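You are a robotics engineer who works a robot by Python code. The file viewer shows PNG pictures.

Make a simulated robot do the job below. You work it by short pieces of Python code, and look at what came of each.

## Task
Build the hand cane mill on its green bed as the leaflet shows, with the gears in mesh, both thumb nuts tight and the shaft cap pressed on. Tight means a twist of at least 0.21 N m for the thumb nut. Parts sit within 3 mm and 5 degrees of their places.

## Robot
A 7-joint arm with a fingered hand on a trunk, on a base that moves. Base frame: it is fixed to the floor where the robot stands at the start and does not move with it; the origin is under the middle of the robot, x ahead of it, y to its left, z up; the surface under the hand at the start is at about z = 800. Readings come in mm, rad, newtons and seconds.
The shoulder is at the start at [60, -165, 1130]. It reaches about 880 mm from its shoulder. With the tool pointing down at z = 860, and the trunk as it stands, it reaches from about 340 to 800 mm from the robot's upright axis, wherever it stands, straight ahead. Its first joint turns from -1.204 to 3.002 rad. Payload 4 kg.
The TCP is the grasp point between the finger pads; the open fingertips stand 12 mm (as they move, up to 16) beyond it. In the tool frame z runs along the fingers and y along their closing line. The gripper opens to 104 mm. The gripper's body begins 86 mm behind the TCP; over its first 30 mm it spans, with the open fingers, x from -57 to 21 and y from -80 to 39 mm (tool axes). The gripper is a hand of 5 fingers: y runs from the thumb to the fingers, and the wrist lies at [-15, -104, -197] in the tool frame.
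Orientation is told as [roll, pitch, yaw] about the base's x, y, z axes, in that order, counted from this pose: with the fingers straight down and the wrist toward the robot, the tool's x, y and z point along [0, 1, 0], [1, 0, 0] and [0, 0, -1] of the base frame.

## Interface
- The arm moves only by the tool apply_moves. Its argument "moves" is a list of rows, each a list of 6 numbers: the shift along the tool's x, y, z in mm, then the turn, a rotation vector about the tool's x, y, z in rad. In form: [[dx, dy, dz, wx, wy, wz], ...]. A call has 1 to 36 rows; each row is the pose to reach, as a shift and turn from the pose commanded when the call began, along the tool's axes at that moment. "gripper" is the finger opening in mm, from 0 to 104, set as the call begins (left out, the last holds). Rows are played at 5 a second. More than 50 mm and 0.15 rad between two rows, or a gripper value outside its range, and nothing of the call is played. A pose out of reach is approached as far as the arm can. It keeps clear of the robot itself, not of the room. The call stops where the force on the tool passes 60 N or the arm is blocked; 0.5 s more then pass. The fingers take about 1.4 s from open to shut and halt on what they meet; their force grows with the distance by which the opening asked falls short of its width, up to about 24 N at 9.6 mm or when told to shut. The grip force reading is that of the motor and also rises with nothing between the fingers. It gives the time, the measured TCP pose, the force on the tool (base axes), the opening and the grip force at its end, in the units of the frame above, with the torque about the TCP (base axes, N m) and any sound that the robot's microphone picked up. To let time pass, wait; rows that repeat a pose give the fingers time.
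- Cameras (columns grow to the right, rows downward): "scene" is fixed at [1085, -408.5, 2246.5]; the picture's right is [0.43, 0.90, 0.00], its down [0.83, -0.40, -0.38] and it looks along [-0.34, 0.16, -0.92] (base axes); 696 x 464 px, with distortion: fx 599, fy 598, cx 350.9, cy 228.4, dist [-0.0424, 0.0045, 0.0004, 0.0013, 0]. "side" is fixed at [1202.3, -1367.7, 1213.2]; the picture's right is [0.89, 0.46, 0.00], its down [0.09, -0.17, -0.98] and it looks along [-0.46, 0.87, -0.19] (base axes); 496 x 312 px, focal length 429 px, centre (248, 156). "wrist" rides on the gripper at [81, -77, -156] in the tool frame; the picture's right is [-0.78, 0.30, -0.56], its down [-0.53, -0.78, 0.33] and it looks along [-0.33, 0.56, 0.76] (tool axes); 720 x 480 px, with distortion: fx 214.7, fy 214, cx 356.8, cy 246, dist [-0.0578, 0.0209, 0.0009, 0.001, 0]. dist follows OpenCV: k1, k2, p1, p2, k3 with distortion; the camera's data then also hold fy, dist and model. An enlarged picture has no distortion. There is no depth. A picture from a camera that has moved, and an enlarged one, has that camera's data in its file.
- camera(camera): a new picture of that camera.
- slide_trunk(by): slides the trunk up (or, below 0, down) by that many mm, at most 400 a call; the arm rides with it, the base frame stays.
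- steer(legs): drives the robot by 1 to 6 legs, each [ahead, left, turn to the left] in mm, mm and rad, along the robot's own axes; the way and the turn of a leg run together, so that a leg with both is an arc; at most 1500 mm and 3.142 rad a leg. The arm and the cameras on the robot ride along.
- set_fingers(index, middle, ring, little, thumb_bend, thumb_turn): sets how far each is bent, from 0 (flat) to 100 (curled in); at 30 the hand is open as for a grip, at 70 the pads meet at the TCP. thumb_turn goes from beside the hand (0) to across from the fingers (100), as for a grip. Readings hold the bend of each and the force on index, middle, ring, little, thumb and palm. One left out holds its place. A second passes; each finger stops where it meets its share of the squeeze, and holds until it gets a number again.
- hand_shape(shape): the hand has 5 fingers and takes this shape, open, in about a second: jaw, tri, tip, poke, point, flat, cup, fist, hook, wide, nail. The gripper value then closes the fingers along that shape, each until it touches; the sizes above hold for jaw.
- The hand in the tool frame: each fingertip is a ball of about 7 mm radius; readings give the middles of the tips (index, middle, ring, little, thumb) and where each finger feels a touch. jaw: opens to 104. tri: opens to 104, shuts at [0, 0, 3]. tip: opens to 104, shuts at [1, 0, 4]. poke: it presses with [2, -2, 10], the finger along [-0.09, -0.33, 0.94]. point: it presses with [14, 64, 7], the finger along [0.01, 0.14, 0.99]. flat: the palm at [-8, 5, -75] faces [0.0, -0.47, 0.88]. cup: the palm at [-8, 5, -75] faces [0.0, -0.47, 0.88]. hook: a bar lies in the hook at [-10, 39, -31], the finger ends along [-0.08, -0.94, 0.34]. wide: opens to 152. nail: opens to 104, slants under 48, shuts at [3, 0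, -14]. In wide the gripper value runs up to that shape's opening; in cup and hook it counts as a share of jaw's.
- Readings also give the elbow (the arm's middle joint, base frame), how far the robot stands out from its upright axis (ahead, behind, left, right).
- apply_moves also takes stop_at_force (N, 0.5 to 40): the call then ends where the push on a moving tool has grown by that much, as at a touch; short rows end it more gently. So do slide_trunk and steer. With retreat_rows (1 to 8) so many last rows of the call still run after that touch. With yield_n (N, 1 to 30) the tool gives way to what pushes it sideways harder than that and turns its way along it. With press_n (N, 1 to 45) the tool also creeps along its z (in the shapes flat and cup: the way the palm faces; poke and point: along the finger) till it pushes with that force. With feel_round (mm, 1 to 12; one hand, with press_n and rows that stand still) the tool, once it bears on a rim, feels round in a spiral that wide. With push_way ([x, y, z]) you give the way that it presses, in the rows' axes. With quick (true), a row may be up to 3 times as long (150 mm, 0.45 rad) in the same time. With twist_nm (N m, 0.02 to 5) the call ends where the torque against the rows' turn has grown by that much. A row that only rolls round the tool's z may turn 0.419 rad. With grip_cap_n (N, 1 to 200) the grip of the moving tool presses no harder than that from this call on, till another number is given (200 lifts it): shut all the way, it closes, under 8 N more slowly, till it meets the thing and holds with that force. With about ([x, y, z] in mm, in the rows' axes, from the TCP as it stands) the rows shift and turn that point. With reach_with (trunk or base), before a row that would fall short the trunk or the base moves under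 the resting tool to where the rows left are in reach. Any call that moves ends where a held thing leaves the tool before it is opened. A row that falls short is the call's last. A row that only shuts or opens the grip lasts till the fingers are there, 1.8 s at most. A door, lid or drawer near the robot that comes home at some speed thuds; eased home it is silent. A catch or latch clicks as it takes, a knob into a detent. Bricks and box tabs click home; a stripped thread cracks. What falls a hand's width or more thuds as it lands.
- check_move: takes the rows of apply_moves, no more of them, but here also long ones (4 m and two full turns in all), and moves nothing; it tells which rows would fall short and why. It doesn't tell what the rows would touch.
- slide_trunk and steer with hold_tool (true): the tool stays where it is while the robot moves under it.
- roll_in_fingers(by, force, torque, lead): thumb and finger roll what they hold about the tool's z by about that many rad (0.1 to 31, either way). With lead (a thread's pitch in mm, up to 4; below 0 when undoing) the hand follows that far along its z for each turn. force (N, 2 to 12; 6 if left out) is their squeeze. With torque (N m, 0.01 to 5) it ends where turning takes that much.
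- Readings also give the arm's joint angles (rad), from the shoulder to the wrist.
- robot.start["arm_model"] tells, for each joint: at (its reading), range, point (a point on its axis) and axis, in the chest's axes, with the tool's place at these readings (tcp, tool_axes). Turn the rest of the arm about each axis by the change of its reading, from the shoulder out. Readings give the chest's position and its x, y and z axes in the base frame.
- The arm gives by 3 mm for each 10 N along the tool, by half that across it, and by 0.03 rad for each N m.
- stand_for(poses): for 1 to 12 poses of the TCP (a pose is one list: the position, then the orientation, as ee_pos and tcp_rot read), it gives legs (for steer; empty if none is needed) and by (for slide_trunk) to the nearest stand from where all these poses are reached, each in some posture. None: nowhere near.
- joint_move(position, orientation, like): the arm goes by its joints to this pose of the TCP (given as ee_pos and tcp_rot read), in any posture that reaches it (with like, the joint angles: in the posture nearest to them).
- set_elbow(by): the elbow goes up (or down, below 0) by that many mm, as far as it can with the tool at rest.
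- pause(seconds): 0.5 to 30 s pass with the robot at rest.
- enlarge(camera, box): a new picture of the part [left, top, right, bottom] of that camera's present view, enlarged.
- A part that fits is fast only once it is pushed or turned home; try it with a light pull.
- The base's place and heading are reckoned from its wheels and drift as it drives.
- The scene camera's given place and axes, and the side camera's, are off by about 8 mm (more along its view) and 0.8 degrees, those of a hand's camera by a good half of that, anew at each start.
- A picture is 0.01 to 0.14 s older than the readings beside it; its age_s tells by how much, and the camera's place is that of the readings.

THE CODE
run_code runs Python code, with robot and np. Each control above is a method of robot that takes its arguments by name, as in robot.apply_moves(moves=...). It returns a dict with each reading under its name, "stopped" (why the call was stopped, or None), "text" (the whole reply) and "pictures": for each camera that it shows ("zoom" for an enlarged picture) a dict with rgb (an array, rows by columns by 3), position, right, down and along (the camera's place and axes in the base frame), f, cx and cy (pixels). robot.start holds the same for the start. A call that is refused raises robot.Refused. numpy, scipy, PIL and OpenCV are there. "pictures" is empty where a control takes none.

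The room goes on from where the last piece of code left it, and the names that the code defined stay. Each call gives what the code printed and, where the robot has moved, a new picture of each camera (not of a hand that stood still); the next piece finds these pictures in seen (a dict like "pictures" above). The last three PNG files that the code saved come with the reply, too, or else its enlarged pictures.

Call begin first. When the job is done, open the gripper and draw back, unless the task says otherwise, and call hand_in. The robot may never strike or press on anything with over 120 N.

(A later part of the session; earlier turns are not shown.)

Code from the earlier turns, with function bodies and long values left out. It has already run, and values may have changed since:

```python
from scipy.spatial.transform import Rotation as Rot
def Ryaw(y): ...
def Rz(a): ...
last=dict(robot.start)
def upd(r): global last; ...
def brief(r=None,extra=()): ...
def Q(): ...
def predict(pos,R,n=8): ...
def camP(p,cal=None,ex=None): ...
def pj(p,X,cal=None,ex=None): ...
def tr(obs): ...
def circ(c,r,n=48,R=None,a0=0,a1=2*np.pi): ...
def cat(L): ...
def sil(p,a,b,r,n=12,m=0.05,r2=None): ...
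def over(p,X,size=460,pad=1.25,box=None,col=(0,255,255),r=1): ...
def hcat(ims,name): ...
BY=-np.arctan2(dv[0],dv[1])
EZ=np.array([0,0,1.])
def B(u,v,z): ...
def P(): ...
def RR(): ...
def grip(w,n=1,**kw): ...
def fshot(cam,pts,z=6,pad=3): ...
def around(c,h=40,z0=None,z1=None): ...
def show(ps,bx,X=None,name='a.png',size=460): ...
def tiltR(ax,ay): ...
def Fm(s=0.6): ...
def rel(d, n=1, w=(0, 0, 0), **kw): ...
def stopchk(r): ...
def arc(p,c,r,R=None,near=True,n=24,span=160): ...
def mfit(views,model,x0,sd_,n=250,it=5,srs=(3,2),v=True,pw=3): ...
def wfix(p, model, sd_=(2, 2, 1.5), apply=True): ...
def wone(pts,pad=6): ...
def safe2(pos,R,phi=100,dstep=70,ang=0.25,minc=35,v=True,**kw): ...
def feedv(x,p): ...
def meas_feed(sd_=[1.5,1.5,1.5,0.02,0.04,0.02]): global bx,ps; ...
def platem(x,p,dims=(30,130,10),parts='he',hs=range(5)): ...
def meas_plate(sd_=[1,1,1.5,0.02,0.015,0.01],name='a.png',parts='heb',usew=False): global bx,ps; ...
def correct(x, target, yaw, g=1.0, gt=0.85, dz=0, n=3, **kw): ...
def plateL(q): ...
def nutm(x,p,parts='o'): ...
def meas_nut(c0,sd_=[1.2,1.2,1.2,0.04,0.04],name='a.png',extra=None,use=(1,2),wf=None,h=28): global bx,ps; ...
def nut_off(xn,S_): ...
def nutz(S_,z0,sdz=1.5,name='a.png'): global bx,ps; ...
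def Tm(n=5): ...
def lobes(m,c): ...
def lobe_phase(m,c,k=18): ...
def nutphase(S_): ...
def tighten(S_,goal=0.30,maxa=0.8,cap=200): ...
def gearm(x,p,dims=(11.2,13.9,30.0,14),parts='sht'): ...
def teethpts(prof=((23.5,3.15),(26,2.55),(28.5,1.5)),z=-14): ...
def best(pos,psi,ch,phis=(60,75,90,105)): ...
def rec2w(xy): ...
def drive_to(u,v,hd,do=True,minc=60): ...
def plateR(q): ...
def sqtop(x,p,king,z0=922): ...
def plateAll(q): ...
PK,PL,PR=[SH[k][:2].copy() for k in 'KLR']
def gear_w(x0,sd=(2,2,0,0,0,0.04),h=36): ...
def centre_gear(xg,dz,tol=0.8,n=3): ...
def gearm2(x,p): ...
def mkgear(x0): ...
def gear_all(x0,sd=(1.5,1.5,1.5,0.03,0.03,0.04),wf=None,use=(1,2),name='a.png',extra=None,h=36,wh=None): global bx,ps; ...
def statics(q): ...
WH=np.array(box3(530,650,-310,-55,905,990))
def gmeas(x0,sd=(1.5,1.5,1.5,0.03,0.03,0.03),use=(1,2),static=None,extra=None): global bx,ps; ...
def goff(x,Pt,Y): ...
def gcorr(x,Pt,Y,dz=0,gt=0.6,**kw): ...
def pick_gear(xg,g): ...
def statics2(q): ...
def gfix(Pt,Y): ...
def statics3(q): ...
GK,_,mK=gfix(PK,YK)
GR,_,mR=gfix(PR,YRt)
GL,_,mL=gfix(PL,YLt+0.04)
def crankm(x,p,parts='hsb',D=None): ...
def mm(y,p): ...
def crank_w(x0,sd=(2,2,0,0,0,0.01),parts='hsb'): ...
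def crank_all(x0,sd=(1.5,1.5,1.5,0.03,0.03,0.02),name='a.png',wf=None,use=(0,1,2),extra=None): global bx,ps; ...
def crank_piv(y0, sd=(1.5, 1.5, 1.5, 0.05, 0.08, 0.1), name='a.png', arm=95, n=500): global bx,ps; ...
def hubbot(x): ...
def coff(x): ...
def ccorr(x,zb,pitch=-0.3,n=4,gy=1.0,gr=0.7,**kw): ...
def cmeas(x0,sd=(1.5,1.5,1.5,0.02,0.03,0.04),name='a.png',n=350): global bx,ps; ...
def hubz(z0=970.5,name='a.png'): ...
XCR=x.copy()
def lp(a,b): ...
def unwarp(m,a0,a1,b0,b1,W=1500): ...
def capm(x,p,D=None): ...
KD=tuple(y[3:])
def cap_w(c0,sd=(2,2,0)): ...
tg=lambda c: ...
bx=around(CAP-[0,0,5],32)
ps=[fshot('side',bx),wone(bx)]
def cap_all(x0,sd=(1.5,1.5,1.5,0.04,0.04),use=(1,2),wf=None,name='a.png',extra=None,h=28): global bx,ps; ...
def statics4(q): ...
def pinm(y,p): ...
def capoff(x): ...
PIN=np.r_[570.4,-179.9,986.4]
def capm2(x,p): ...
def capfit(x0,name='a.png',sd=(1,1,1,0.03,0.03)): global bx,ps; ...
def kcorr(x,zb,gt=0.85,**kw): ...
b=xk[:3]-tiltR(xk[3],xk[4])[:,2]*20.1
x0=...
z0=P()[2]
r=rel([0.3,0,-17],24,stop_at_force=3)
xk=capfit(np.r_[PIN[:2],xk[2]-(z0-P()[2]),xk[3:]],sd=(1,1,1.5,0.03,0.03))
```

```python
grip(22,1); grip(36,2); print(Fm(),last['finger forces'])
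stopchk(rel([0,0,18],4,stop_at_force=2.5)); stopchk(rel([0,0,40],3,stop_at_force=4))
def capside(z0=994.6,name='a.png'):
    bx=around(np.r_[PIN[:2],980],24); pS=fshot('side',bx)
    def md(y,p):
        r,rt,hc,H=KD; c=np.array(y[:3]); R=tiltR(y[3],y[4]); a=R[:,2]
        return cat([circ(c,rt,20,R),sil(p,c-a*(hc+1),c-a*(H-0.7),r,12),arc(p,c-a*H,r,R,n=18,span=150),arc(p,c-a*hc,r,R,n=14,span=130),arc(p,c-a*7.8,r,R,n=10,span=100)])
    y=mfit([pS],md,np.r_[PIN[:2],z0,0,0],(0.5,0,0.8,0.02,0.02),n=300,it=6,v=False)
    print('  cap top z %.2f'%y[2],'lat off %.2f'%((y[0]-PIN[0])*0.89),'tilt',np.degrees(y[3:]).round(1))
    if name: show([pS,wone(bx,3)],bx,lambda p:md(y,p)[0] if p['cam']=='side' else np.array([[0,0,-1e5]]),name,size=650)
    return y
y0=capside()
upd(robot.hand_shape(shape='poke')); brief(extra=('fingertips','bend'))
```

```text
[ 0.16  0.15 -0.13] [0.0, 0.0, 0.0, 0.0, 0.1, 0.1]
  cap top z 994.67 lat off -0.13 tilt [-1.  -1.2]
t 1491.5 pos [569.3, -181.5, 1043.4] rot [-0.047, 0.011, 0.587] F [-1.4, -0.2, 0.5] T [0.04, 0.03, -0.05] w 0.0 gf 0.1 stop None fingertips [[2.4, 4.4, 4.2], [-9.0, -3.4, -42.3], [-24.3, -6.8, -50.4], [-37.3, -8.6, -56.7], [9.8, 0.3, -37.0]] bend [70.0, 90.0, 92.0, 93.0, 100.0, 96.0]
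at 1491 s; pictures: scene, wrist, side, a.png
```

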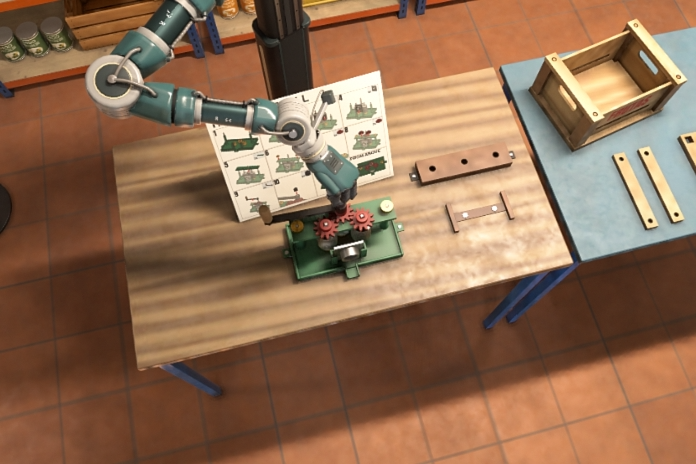

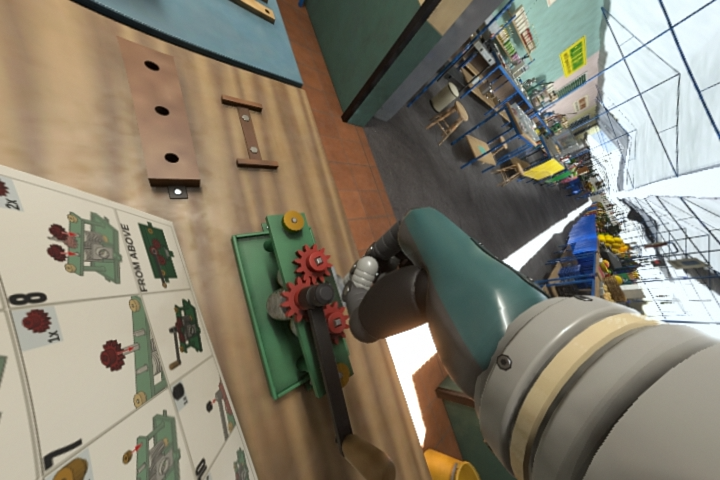

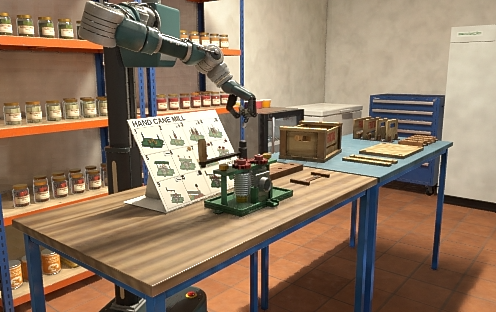

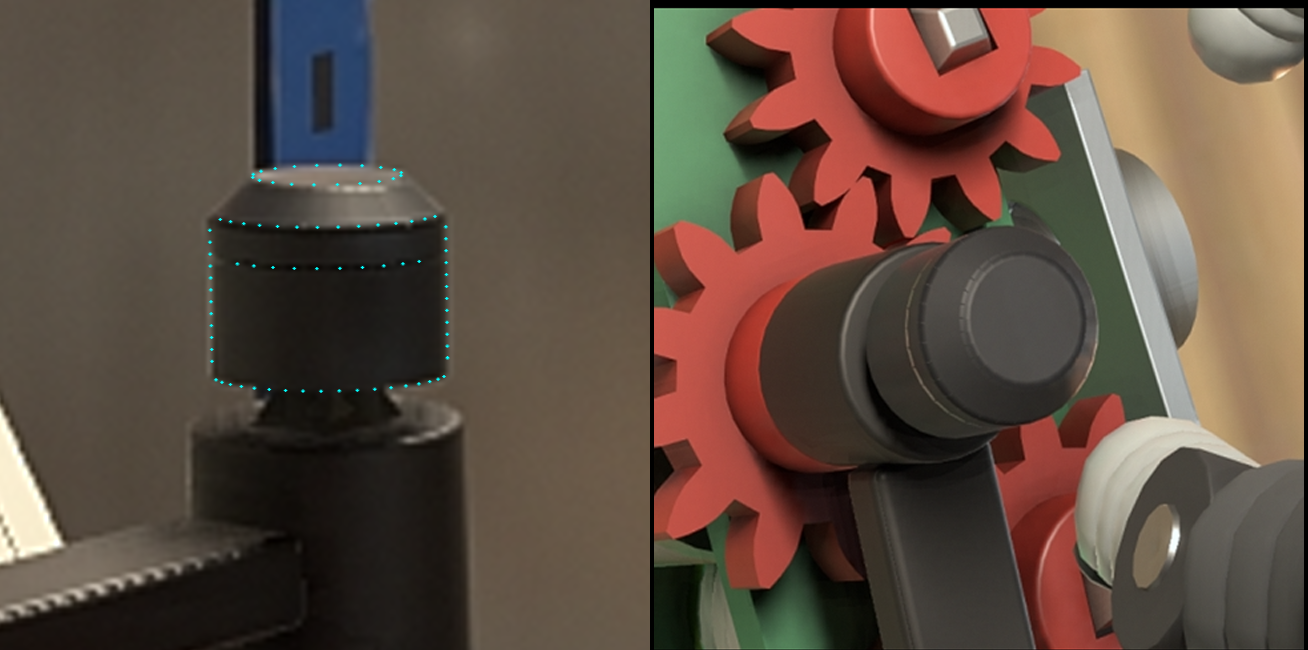

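```python
dF=np.array([-0.09,-0.33,0.94]); dF/=np.linalg.norm(dF)
R0=Ryaw(BY+np.radians(45)); v=R0@dF; ax=np.cross(v,-EZ); Rp=Rot.from_rotvec(ax/np.linalg.norm(ax)*np.arcsin(np.linalg.norm(ax))).as_matrix()@R0
tipc=np.array([2.3,3.6,4.2]); CT=np.r_[PIN[:2],994.7]
pt=CT+[0,0,7+25]-Rp@tipc
print(predict(pt,Rp,5)[:3],predict(pt-[0,0,30],Rp,5)[:3])
safe2(pt,Rp,phi=92,step=15)
stopchk(rel(CT+[0,0,7+5]-(P()+RR()@tipc),5,stop_at_force=2.5))
bx=around(CT+[0,0,8],30); ps=[fshot('scene',bx),fshot('side',bx),wone(bx,3)]
pf=wone(WH,3); d=wfix(pf,statics4,(2,2,0.7)); ps[2]['fix']=pf['fix']
tc=P()+RR()@np.array(last['fingertips'][0])+d; print(tc-CT,last['fingertips'][0])
show(ps,bx,lambda p:np.vstack([circ(CT,7.5,16)[0],circ(tc,7,16,camP(p)[1].T)[0],tc]),size=520)
```

```text
(110.00389151454934, np.float64(0.3536828757812338), np.float64(0.0021587806246583085)) (92.38428045807485, np.float64(0.41601407411056757), np.float64(0.0022668188293102002))
at [ 566.5 -184.4 1029.1] [ 0.26 -0.31 -0.06] q [ 0.76  1.31 -1.46  2.29 -0.14 -0.99  1.92] F [0.6, -0.2, 0.1] clear 93 margin 0.22 sw 99 chest z 1373.3
fit [-0.501, -0.275, 0.083] ['173/308:0.47']
[-5.67  2.48 12.92] [2.5, 0.9, 2.7]
at 1498 s; pictures: scene, wrist, side, a.png
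```

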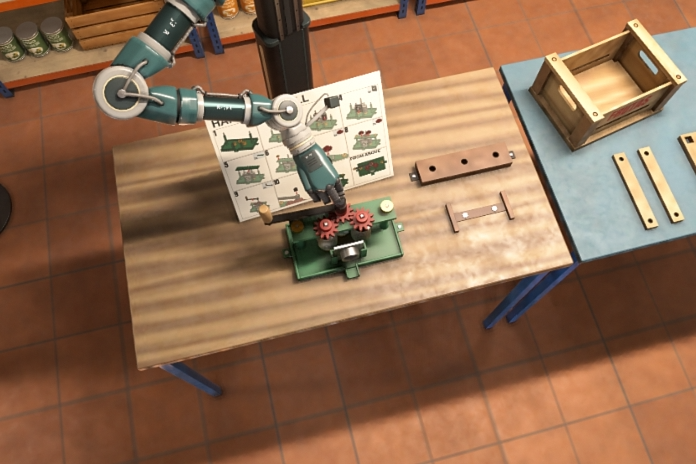

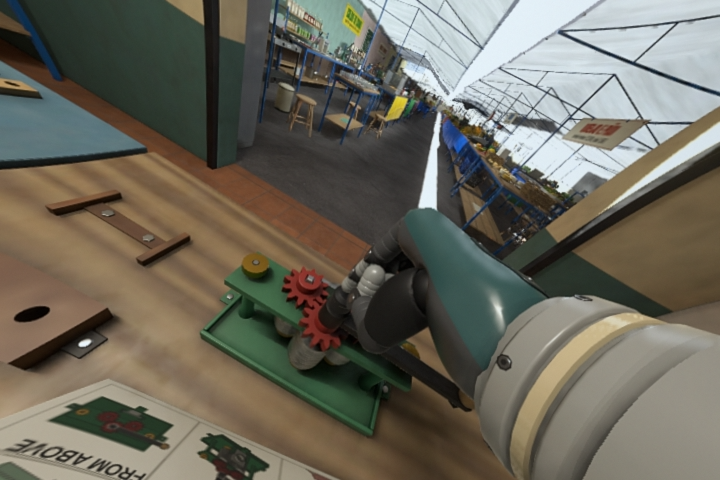

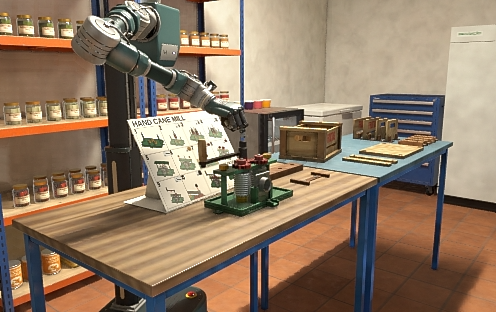

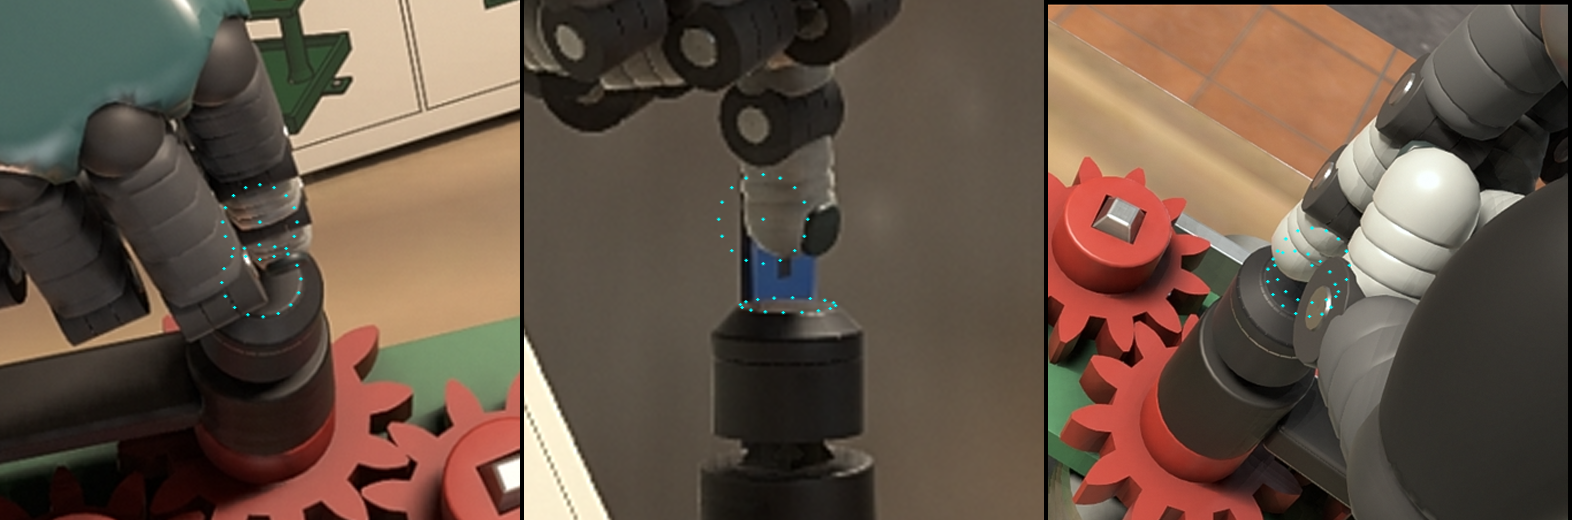

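```python
def unover(p,box,size,q,pad=1.0):
    ub=pj(p,box); lo,hi=np.nanmin(ub,0),np.nanmax(ub,0); c=(lo+hi)/2; h=max(hi-lo)*pad/2; s=size/(2*h)
    return (np.array(q,float)-size/2)/s+c
obs=[(ps[1],unover(ps[1],bx,520,(266,208))),(ps[2],unover(ps[2],bx,520,(261,240)))]
X,e=tr(obs); print('tip centre rel cap top',X-CT,e,'in tool',RR().T@(X-P()-d))
def sph(y,p):
    o,Rc=camP(p); c=np.array(y[:3]); v=(c-o)/np.linalg.norm(c-o); dn=-EZ+v*(v@EZ); dn/=np.linalg.norm(dn); s=np.cross(v,dn)
    return circ(c,7,14,np.c_[dn,s,v],-1.3,1.5)
y=mfit(ps[1:],sph,X,(1.5,1.5,1),n=200,it=5); print(y-CT)
show(ps,bx,lambda p:np.vstack([circ(CT,7.5,16)[0],sph(y,p)[0],y]),size=520)
```

```text
tip centre rel cap top [-1.82  4.45 14.63] [0.04 0.04] in tool [2.11 5.53 2.78]
fit [568.34, -175.652, 1008.383] ['9/14:0.11', '10/14:0.22']
[-2.06  4.25 13.68]
at 1498 s; pictures: a.png
```

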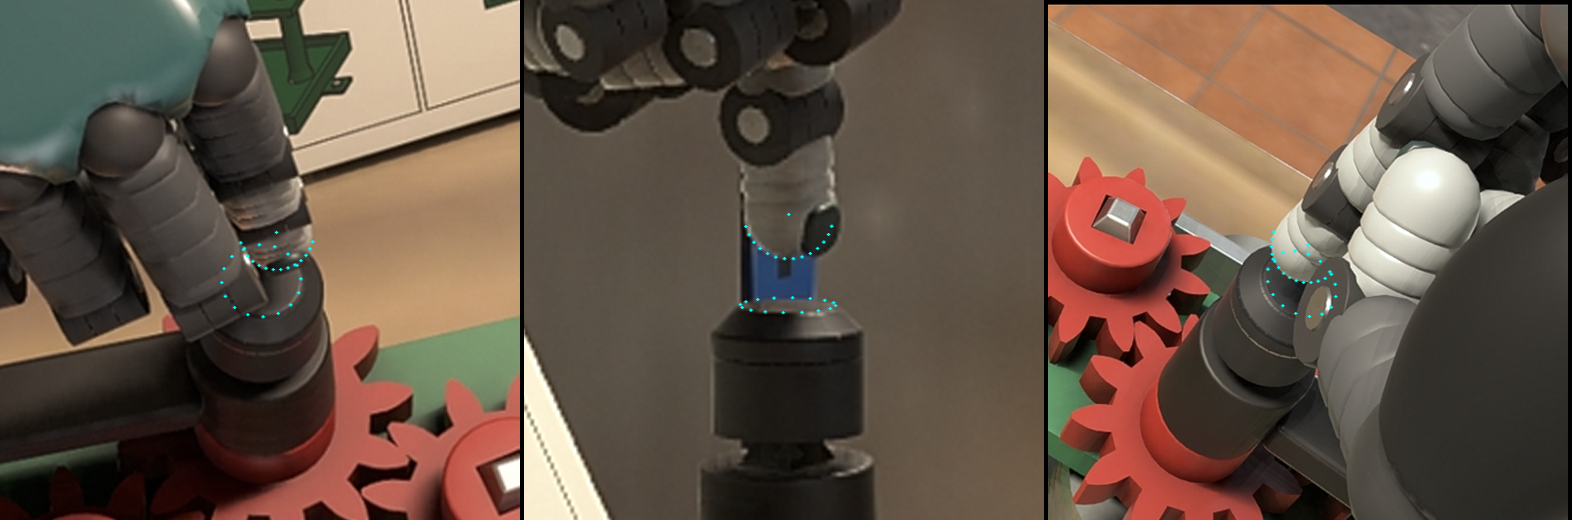

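```python
def tipmeas(y0,name='a.png'):
    global ps,bx
    bx=around(CT+[0,0,4],30); ps=[fshot('scene',bx),fshot('side',bx),wone(bx,3)]
    pf=wone(WH,3); d=wfix(pf,statics4,(2,2,0.7)); ps[2]['fix']=pf['fix']
    y=mfit(ps[1:],sph,y0,(1.2,1.2,1),n=200,it=5); print('tip rel cap',y-CT)
    if name: show(ps,bx,lambda p:np.vstack([circ(CT,7.5,16)[0],sph(y,p)[0],y]),name,size=520)
    return y
stopchk(rel(np.r_[CT[:2]-y[:2],-3],3,stop_at_force=2.5))
y=tipmeas(CT+[0,0,10.7],name=None)
if np.linalg.norm(y[:2]-CT[:2])>1.2: stopchk(rel(np.r_[(CT[:2]-y[:2])*0.8,0],2,stop_at_force=2.5))
r=rel([0,0,-7],12,stop_at_force=2.5); print(r['stopped'],Fm(),last['finger forces'],last.get('touch'))
y=tipmeas(CT+[0,0,7])
```

```text
fit [0.777, -0.134, 0.424] ['169/308:0.56']
fit [569.382, -180.031, 1004.972] ['12/14:0.54', '5/14:0.94']
tip rel cap [-1.02 -0.13 10.27]
stopped in row 10: the force on the tool changed by as much as was asked; the commanded pose now lies on the row's line, as far along as the tool got [-0.01 -0.26 -0.11] [0.0, 0.0, 0.0, 0.1, 0.0, 0.0] None
fit [1.573, 0.427, -1.15] ['172/308:0.59']
fit [568.32, -178.971, 1000.78] ['10/14:0.43', '5/14:0.75']
tip rel cap [-2.08  0.93  6.08]
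at 1502 s; pictures: scene, wrist, side, a.png
```

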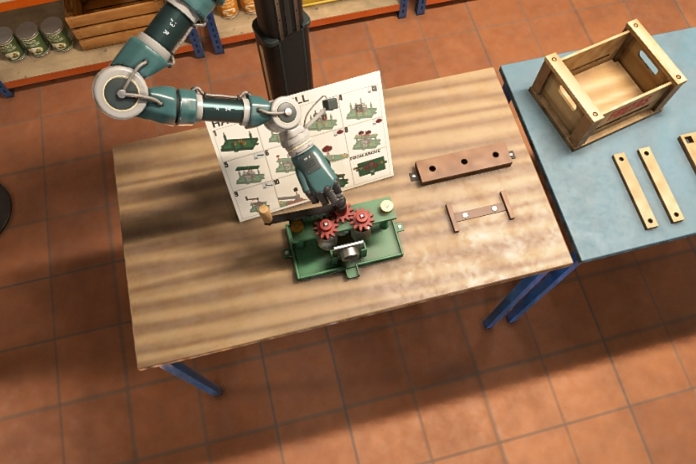

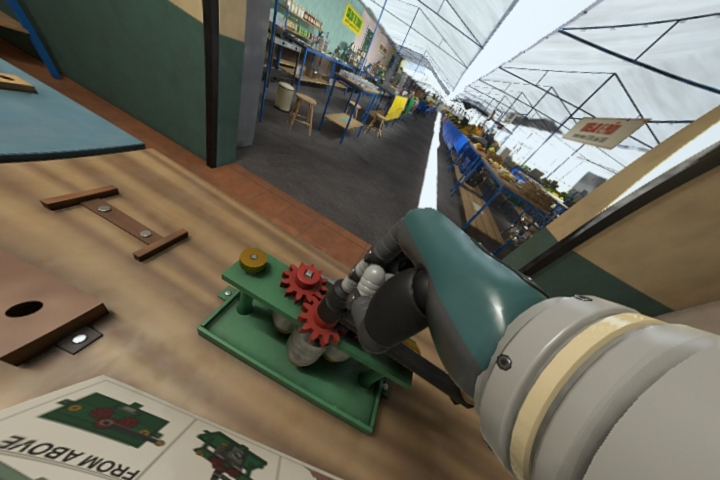

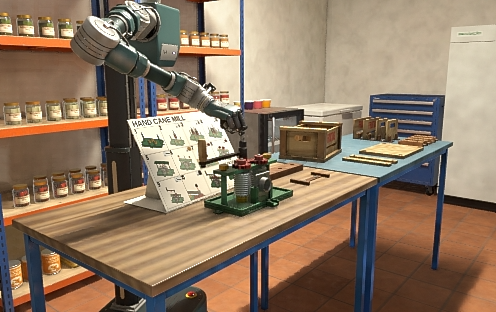

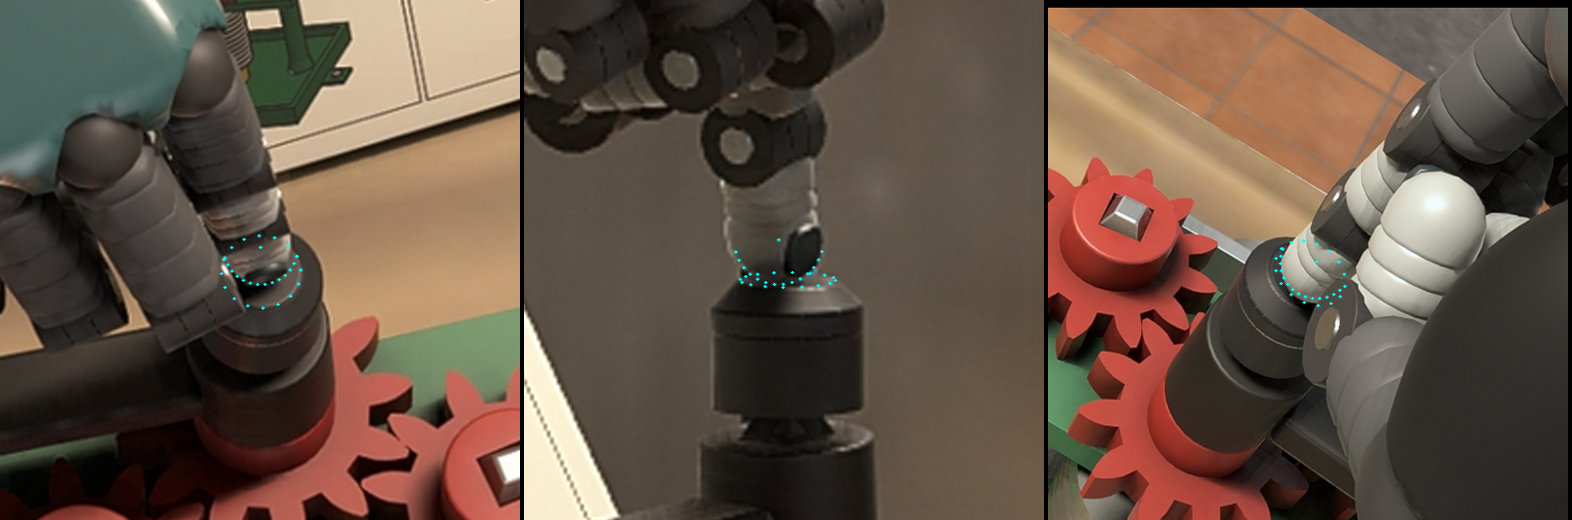

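```python
stopchk(rel([0,0,1],1)); stopchk(rel([2.3,0.3,0],2))
for i in range(14):
    r=rel([0,0,-1.2],2); snd=[l for l in r['text'].split('\n') if 'sound' in l or 'click' in l]; F=Fm(0.5); snd+=[l for l in last['text'].split('\n') if 'sound' in l or 'click' in l]
    print(i,F,last['finger forces'][0],last['fingertips'][0],snd,r['stopped'])
    if F[2]>14 or np.linalg.norm(F[:2])>6 or snd or r['stopped']: break
y1=capside(name=None)
y=tipmeas(CT+[0,0,6])
```

```text
0 [0.41 0.29 1.94] 1.8 [2.5, 0.9, 2.7] [] None
1 [1.07 0.38 3.68] 3.7 [2.5, 0.9, 2.7] [] None
2 [ 0.74 -1.24  4.72] 5.0 [2.3, 0.4, 3.4] [] None
3 [ 0.31 -1.    7.27] 6.8 [2.3, 0.4, 3.4] [] None
4 [ 0.64 -1.07  8.14] 8.3 [3.0, 0.2, 3.2] [] None
5 [ 0.87 -1.38 10.39] 10.6 [2.1, -0.5, 3.4] [] None
6 [-2.19 -1.27 12.57] 12.5 [1.5, 1.8, 3.9] [] None
7 [-3.22 -1.63 14.14] 13.9 [2.8, 3.2, 3.7] [] None
  cap top z 994.69 lat off 0.64 tilt [-1.2 -0.9]
fit [0.716, 0.677, 0.109] ['179/308:0.56']
fit [569.449, -178.837, 999.718] ['8/14:0.35', '11/14:0.25']
tip rel cap [-0.95  1.06  5.02]
at 1512 s; pictures: scene, wrist, side, a.png
```

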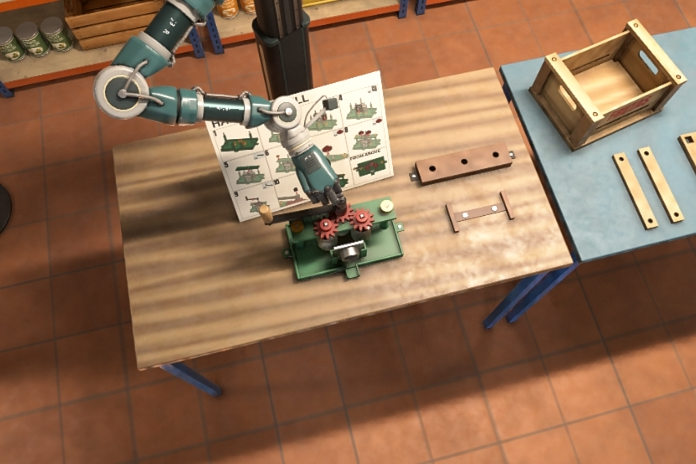

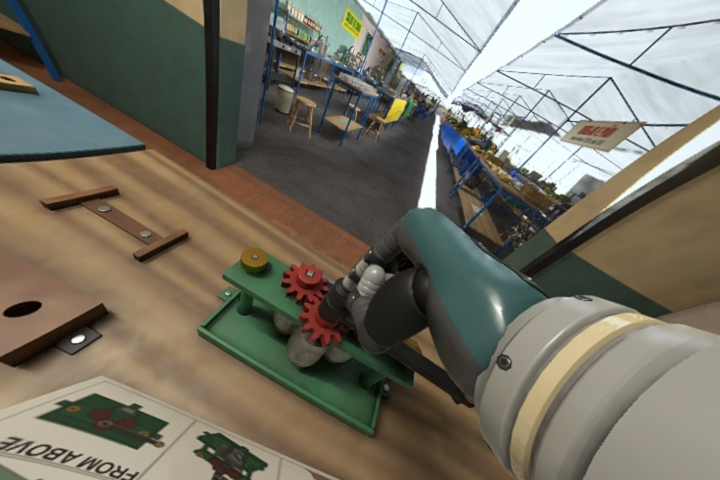

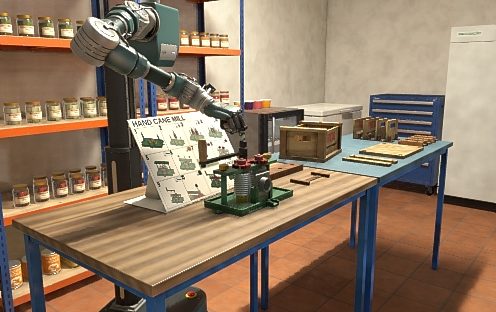

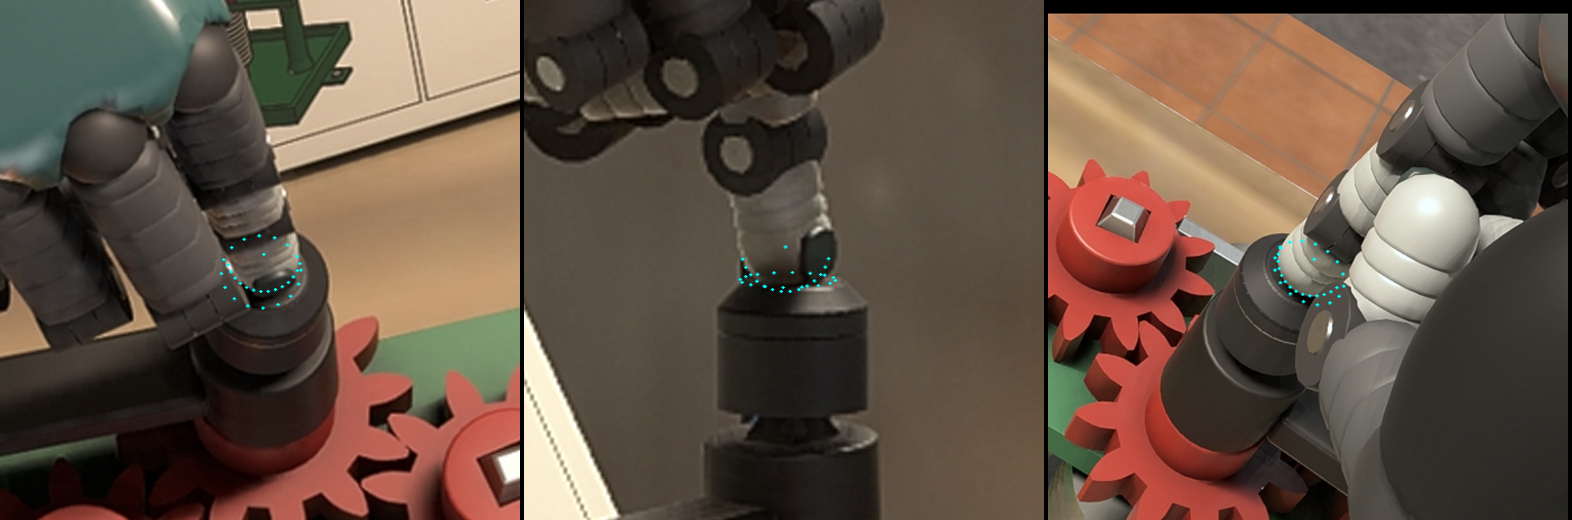

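```python
for i in range(14):
    F=np.array(last['force']); 
    r=rel([0,0,-1.2],2); snd=[l for l in r['text'].split('\n') if 'sound' in l or 'click' in l]; F=Fm(0.5); snd+=[l for l in last['text'].split('\n') if 'sound' in l or 'click' in l]
    print(i,F,last['finger forces'][0],last['fingertips'][0],last['bend'][0],snd,r['stopped'])
    if F[2]>27 or np.linalg.norm(F[:2])>0.45*F[2] or snd or r['stopped']: break
y1=capside(name=None)
y=tipmeas(CT+[0,0,5])
```

```text
0 [-3.31 -1.37 15.38] 16.3 [1.5, 4.7, 4.6] 67.0 [] None
1 [-1.51 -1.4  17.09] 17.2 [1.8, 4.5, 3.7] 67.0 [] None
2 [-1.16 -2.13 19.16] 19.0 [1.8, 4.5, 3.7] 68.0 [] None
3 [-0.42 -2.09 20.5 ] 20.8 [1.8, 4.5, 3.7] 68.0 [] None
4 [-0.86 -2.64 22.65] 22.6 [1.8, 4.5, 3.7] 68.0 [] None
5 [-1.25 -4.1  24.83] 24.5 [1.6, 3.0, 3.9] 68.0 [] None
6 [-1.62 -5.32 26.21] 26.6 [2.0, 4.2, 4.0] 68.0 [] None
7 [-1.66 -5.55 28.31] 28.0 [1.9, 3.8, 4.1] 68.0 [] None
  cap top z 993.93 lat off 0.51 tilt [-4.2 -4.4]
fit [0.197, 0.591, 0.885] ['171/308:0.54']
fit [570.427, -177.997, 999.53] ['9/14:0.35', '11/14:0.24']
tip rel cap [0.03 1.9  4.83]
at 1521 s; pictures: scene, wrist, side, a.png
```

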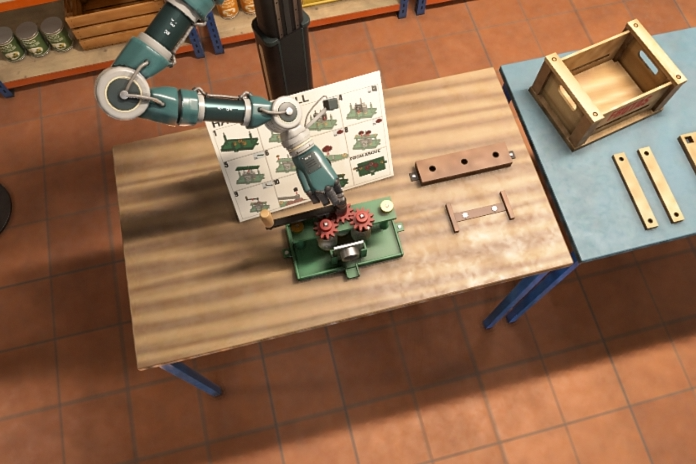

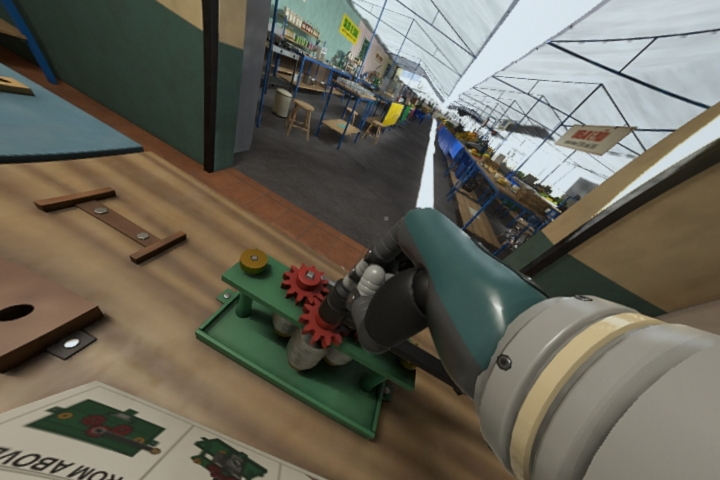

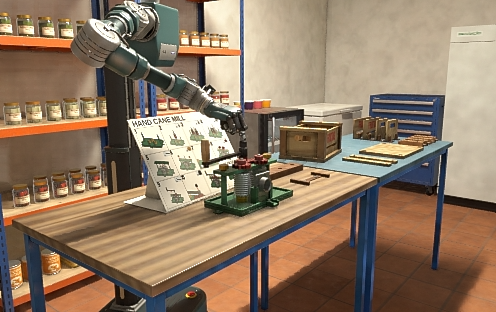

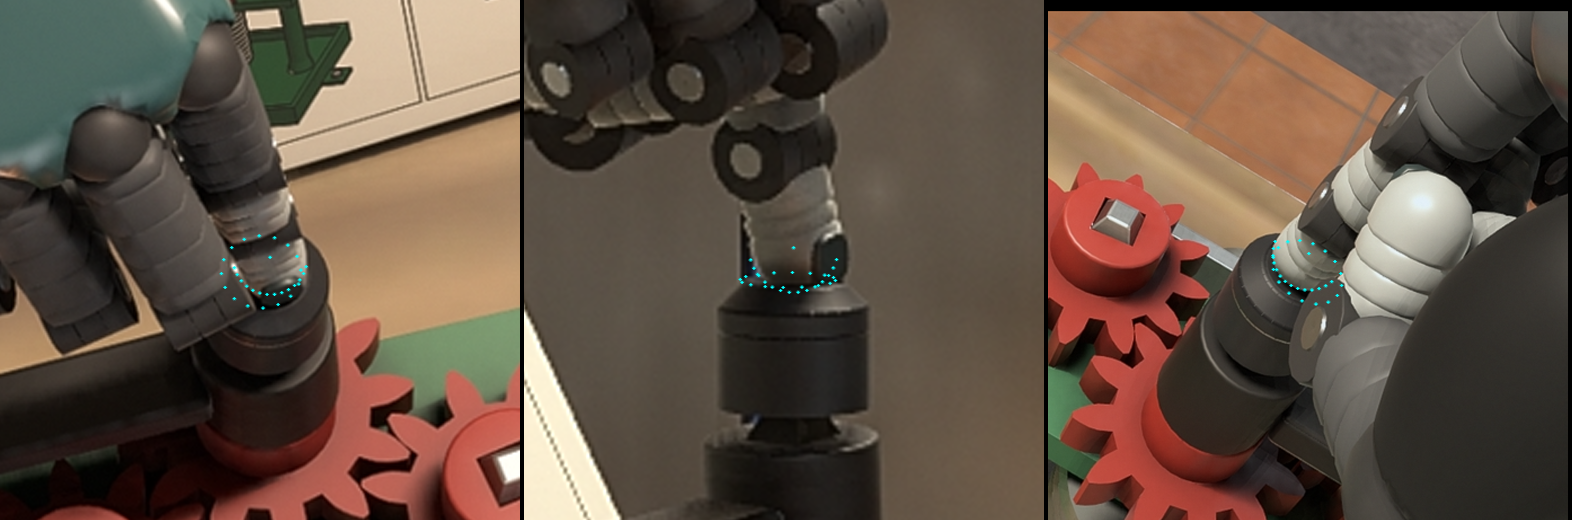

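```python
for i in range(5):
    rel([0,0,4],3); print(Fm(0.5))
stopchk(rel([0,0,35],3))
safe2(B(60,90,1070),Ryaw(BY+np.radians(45)),phi=92,step=20,v=False)
y1=capside(name='b.png')
x=cmeas(XCR,sd=(1.5,1.5,0.8,0.015,0.015,0.06),n=600); print(np.degrees(x[5]-BY))
```

```text
[-0.34 -3.15 21.29]
[-0.51 -1.51 15.45]
[-0.25  0.69  8.44]
[0.61 0.73 3.52]
[ 0.2  -0.05 -0.17]
  cap top z 994.62 lat off 0.24 tilt [-1.1 -0.8]
fit [548.727, -269.572, 951.006, 0.061, 0.037, -1.759] ['47/132:0.24', '97/158:0.67']
  hub bottom off u -5.4 v 5.8 z 942.7 | roll -2.7 pitch 3.0 dyaw 3.1 [0.1, 0.0, 0.0, 0.0, 0.0, 0.0] [0.4, 0.2, 1.0]
-89.17588179067523
at 1536 s; pictures: scene, wrist, side, b.png, a.png
```

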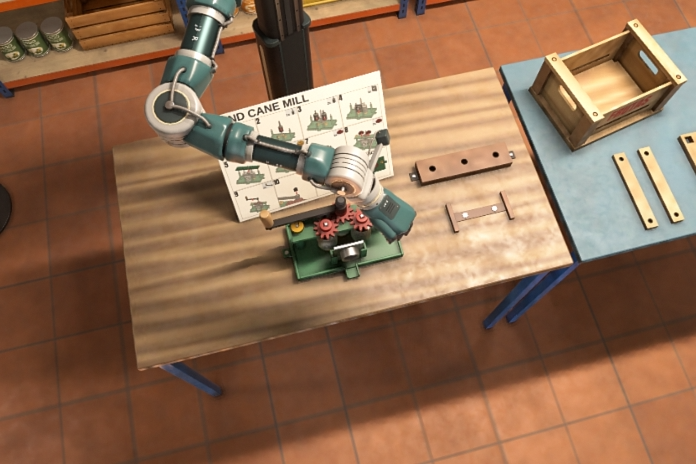

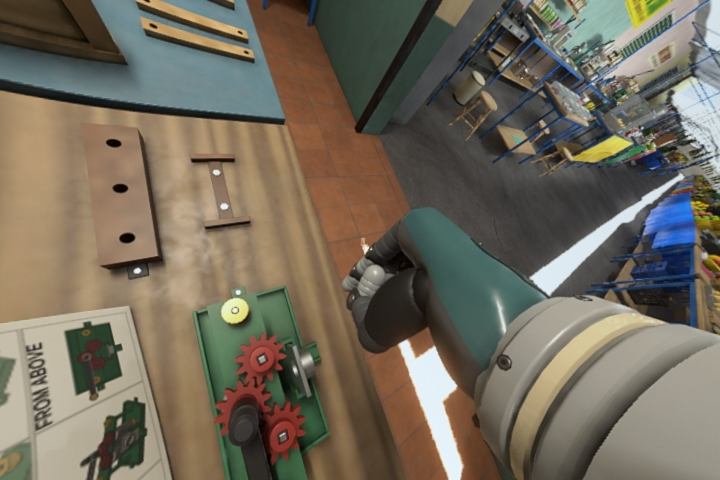

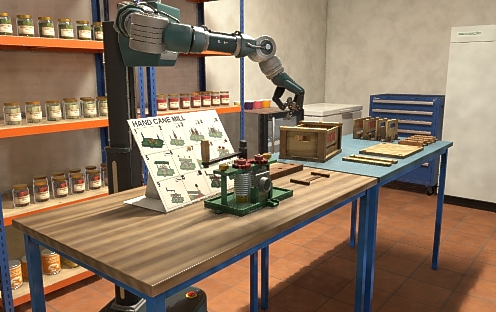

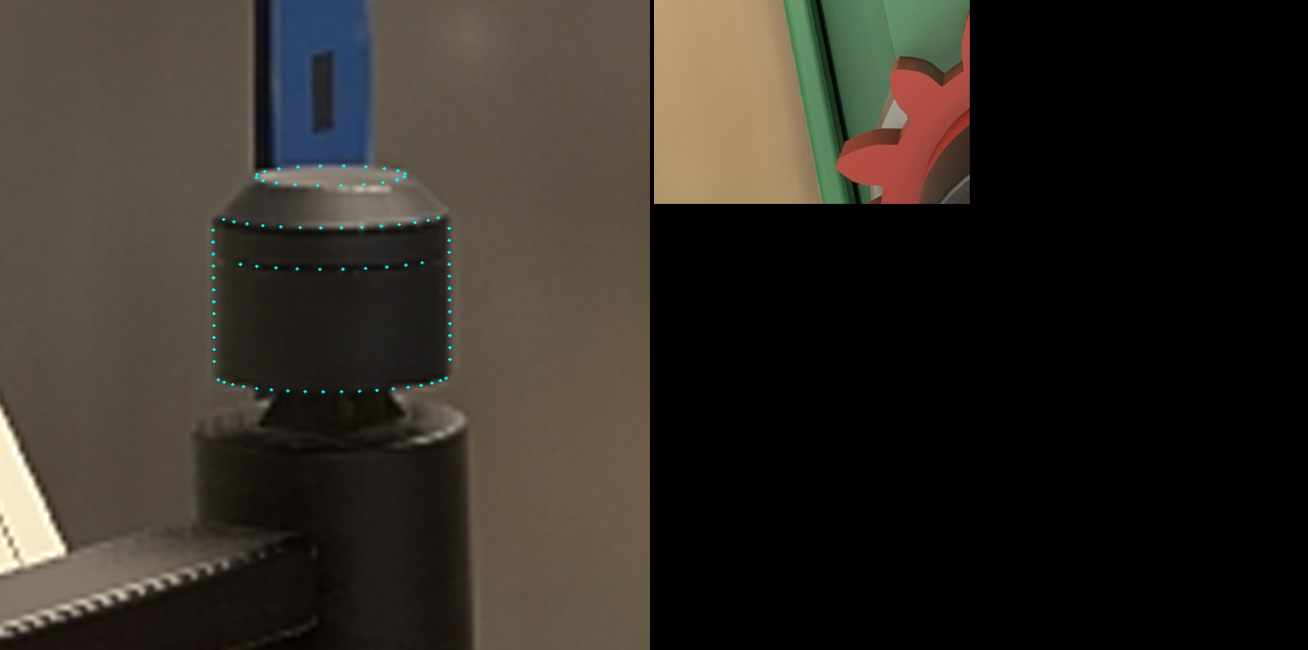

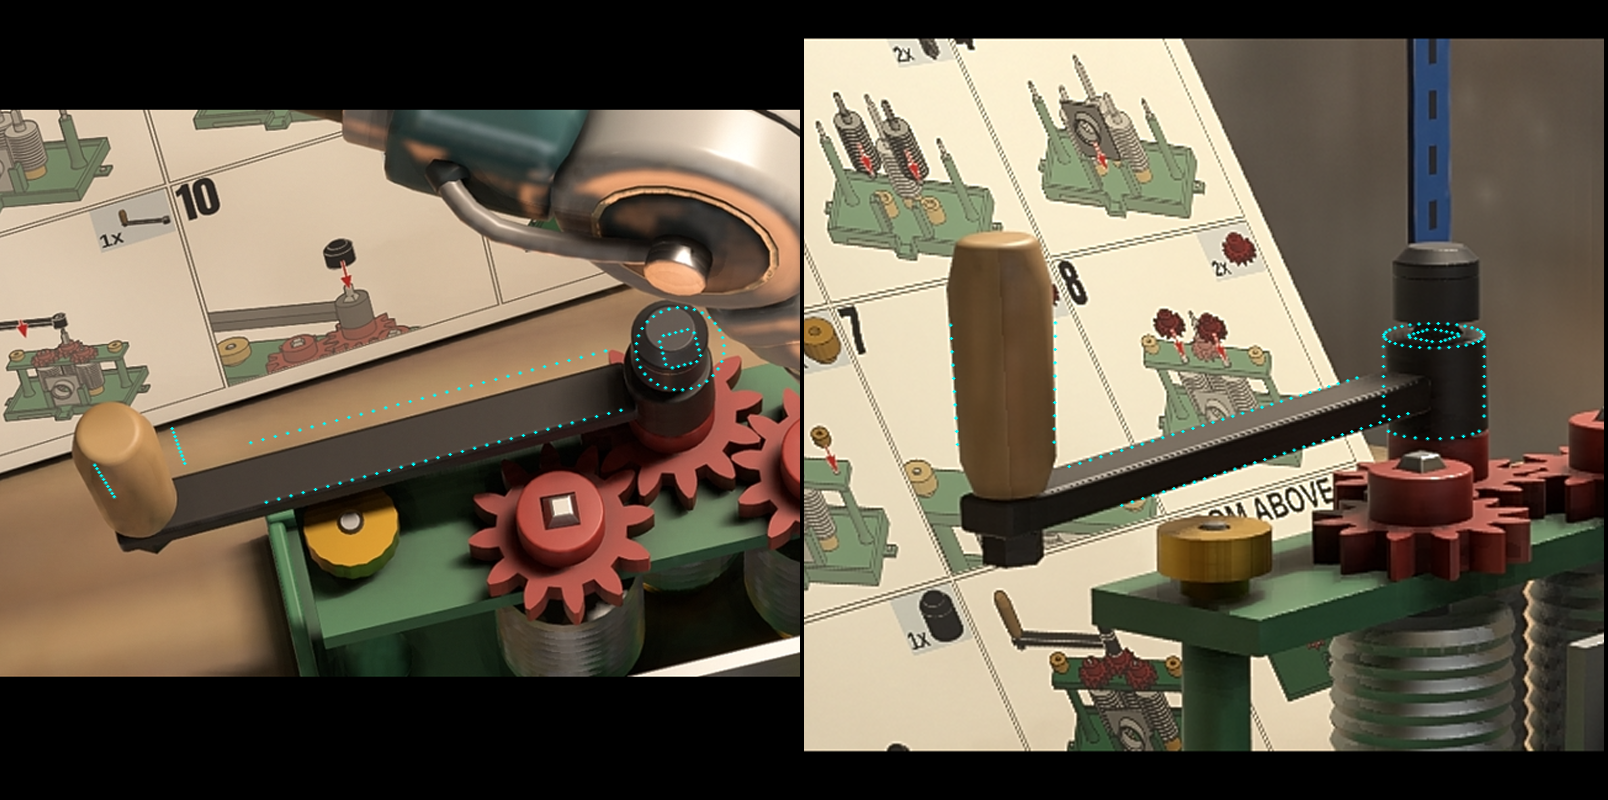

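```python
safe2(B(60,150,1070),Ryaw(BY+np.radians(45)),phi=92,step=20,v=False)
def crank_fin(yaw0,name='a.png'):
    x0=np.r_[PK,969.7,0.038,-0.005,yaw0]; R=Rz(yaw0)
    bx=np.array([x0[:3]+R@np.array([u,v,z]) for u in(-35,195) for v in(-30,30) for z in(-60,65)]); ps=[fshot('scene',bx),fshot('side',bx)]
    md=lambda x,p:crankm(x,p,'hbk' if p['cam']=='side' else 'bk')
    x=mfit(ps,md,x0,(0.3,0.3,0.3,0.012,0.012,0.04),n=400,it=7); coff(x); print('  crank yaw',np.degrees(x[5]-BY).round(1))
    if name: hcat([over(p,md(x,p)[0],800,1.0,box=bx) for p in ps],name)
    return x
XCF=crank_fin(BY+np.radians(-87.5))
def gfix2(Pt,Y):
    x0=np.r_[Pt,943.3,0,0,Y]; bx=around(x0[:3]-np.array([0,0,12]),36); ps=[fshot('scene',bx),fshot('side',bx)]
    md=mkgear(x0); x=mfit(ps,md,x0,(0.5,0.5,0.4,0.006,0.006,0.05),n=300,it=6,v=False); print('  gear',(x[:2]-Pt).round(1),'top %.1f'%x[2],'yaw',np.degrees(x[5]-BY).round(1)); return x,md
GK2,m1=gfix2(PK,GK[5]+0.03); GR2,m2=gfix2(PR,GR[5]); GL2,m3=gfix2(PL,GL[5])
bx=around(B(0,0,935),70,910,990); show([fshot('scene',bx),fshot('side',bx)],bx,lambda p:np.vstack([gearm(g,p,parts='t')[0] for g in (GK2,GR2,GL2)]) if p['cam']=='scene' else np.array([[0,0,-1e5]]),'b.png',800)
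```

```text
fit [571.166, -180.854, 969.625, 0.051, 0.009, -1.757] ['74/80:0.60', '96/138:0.59']
  hub bottom off u 0.2 v 0.9 z 943.7 | roll -1.1 pitch 2.8 dyaw 3.3 [0.0, 0.0, 0.0, 0.1, 0.0, 0.0] [-0.1, -0.6, 0.1]
  crank yaw -89.0
  gear [ 0.7 -0.1] top 944.2 yaw -2.1
  gear [-0.4 -0.3] top 943.3 yaw -3.8
  gear [0.1 0.1] top 943.3 yaw 10.1
at 1537 s; pictures: scene, wrist, side, a.png, b.png
```

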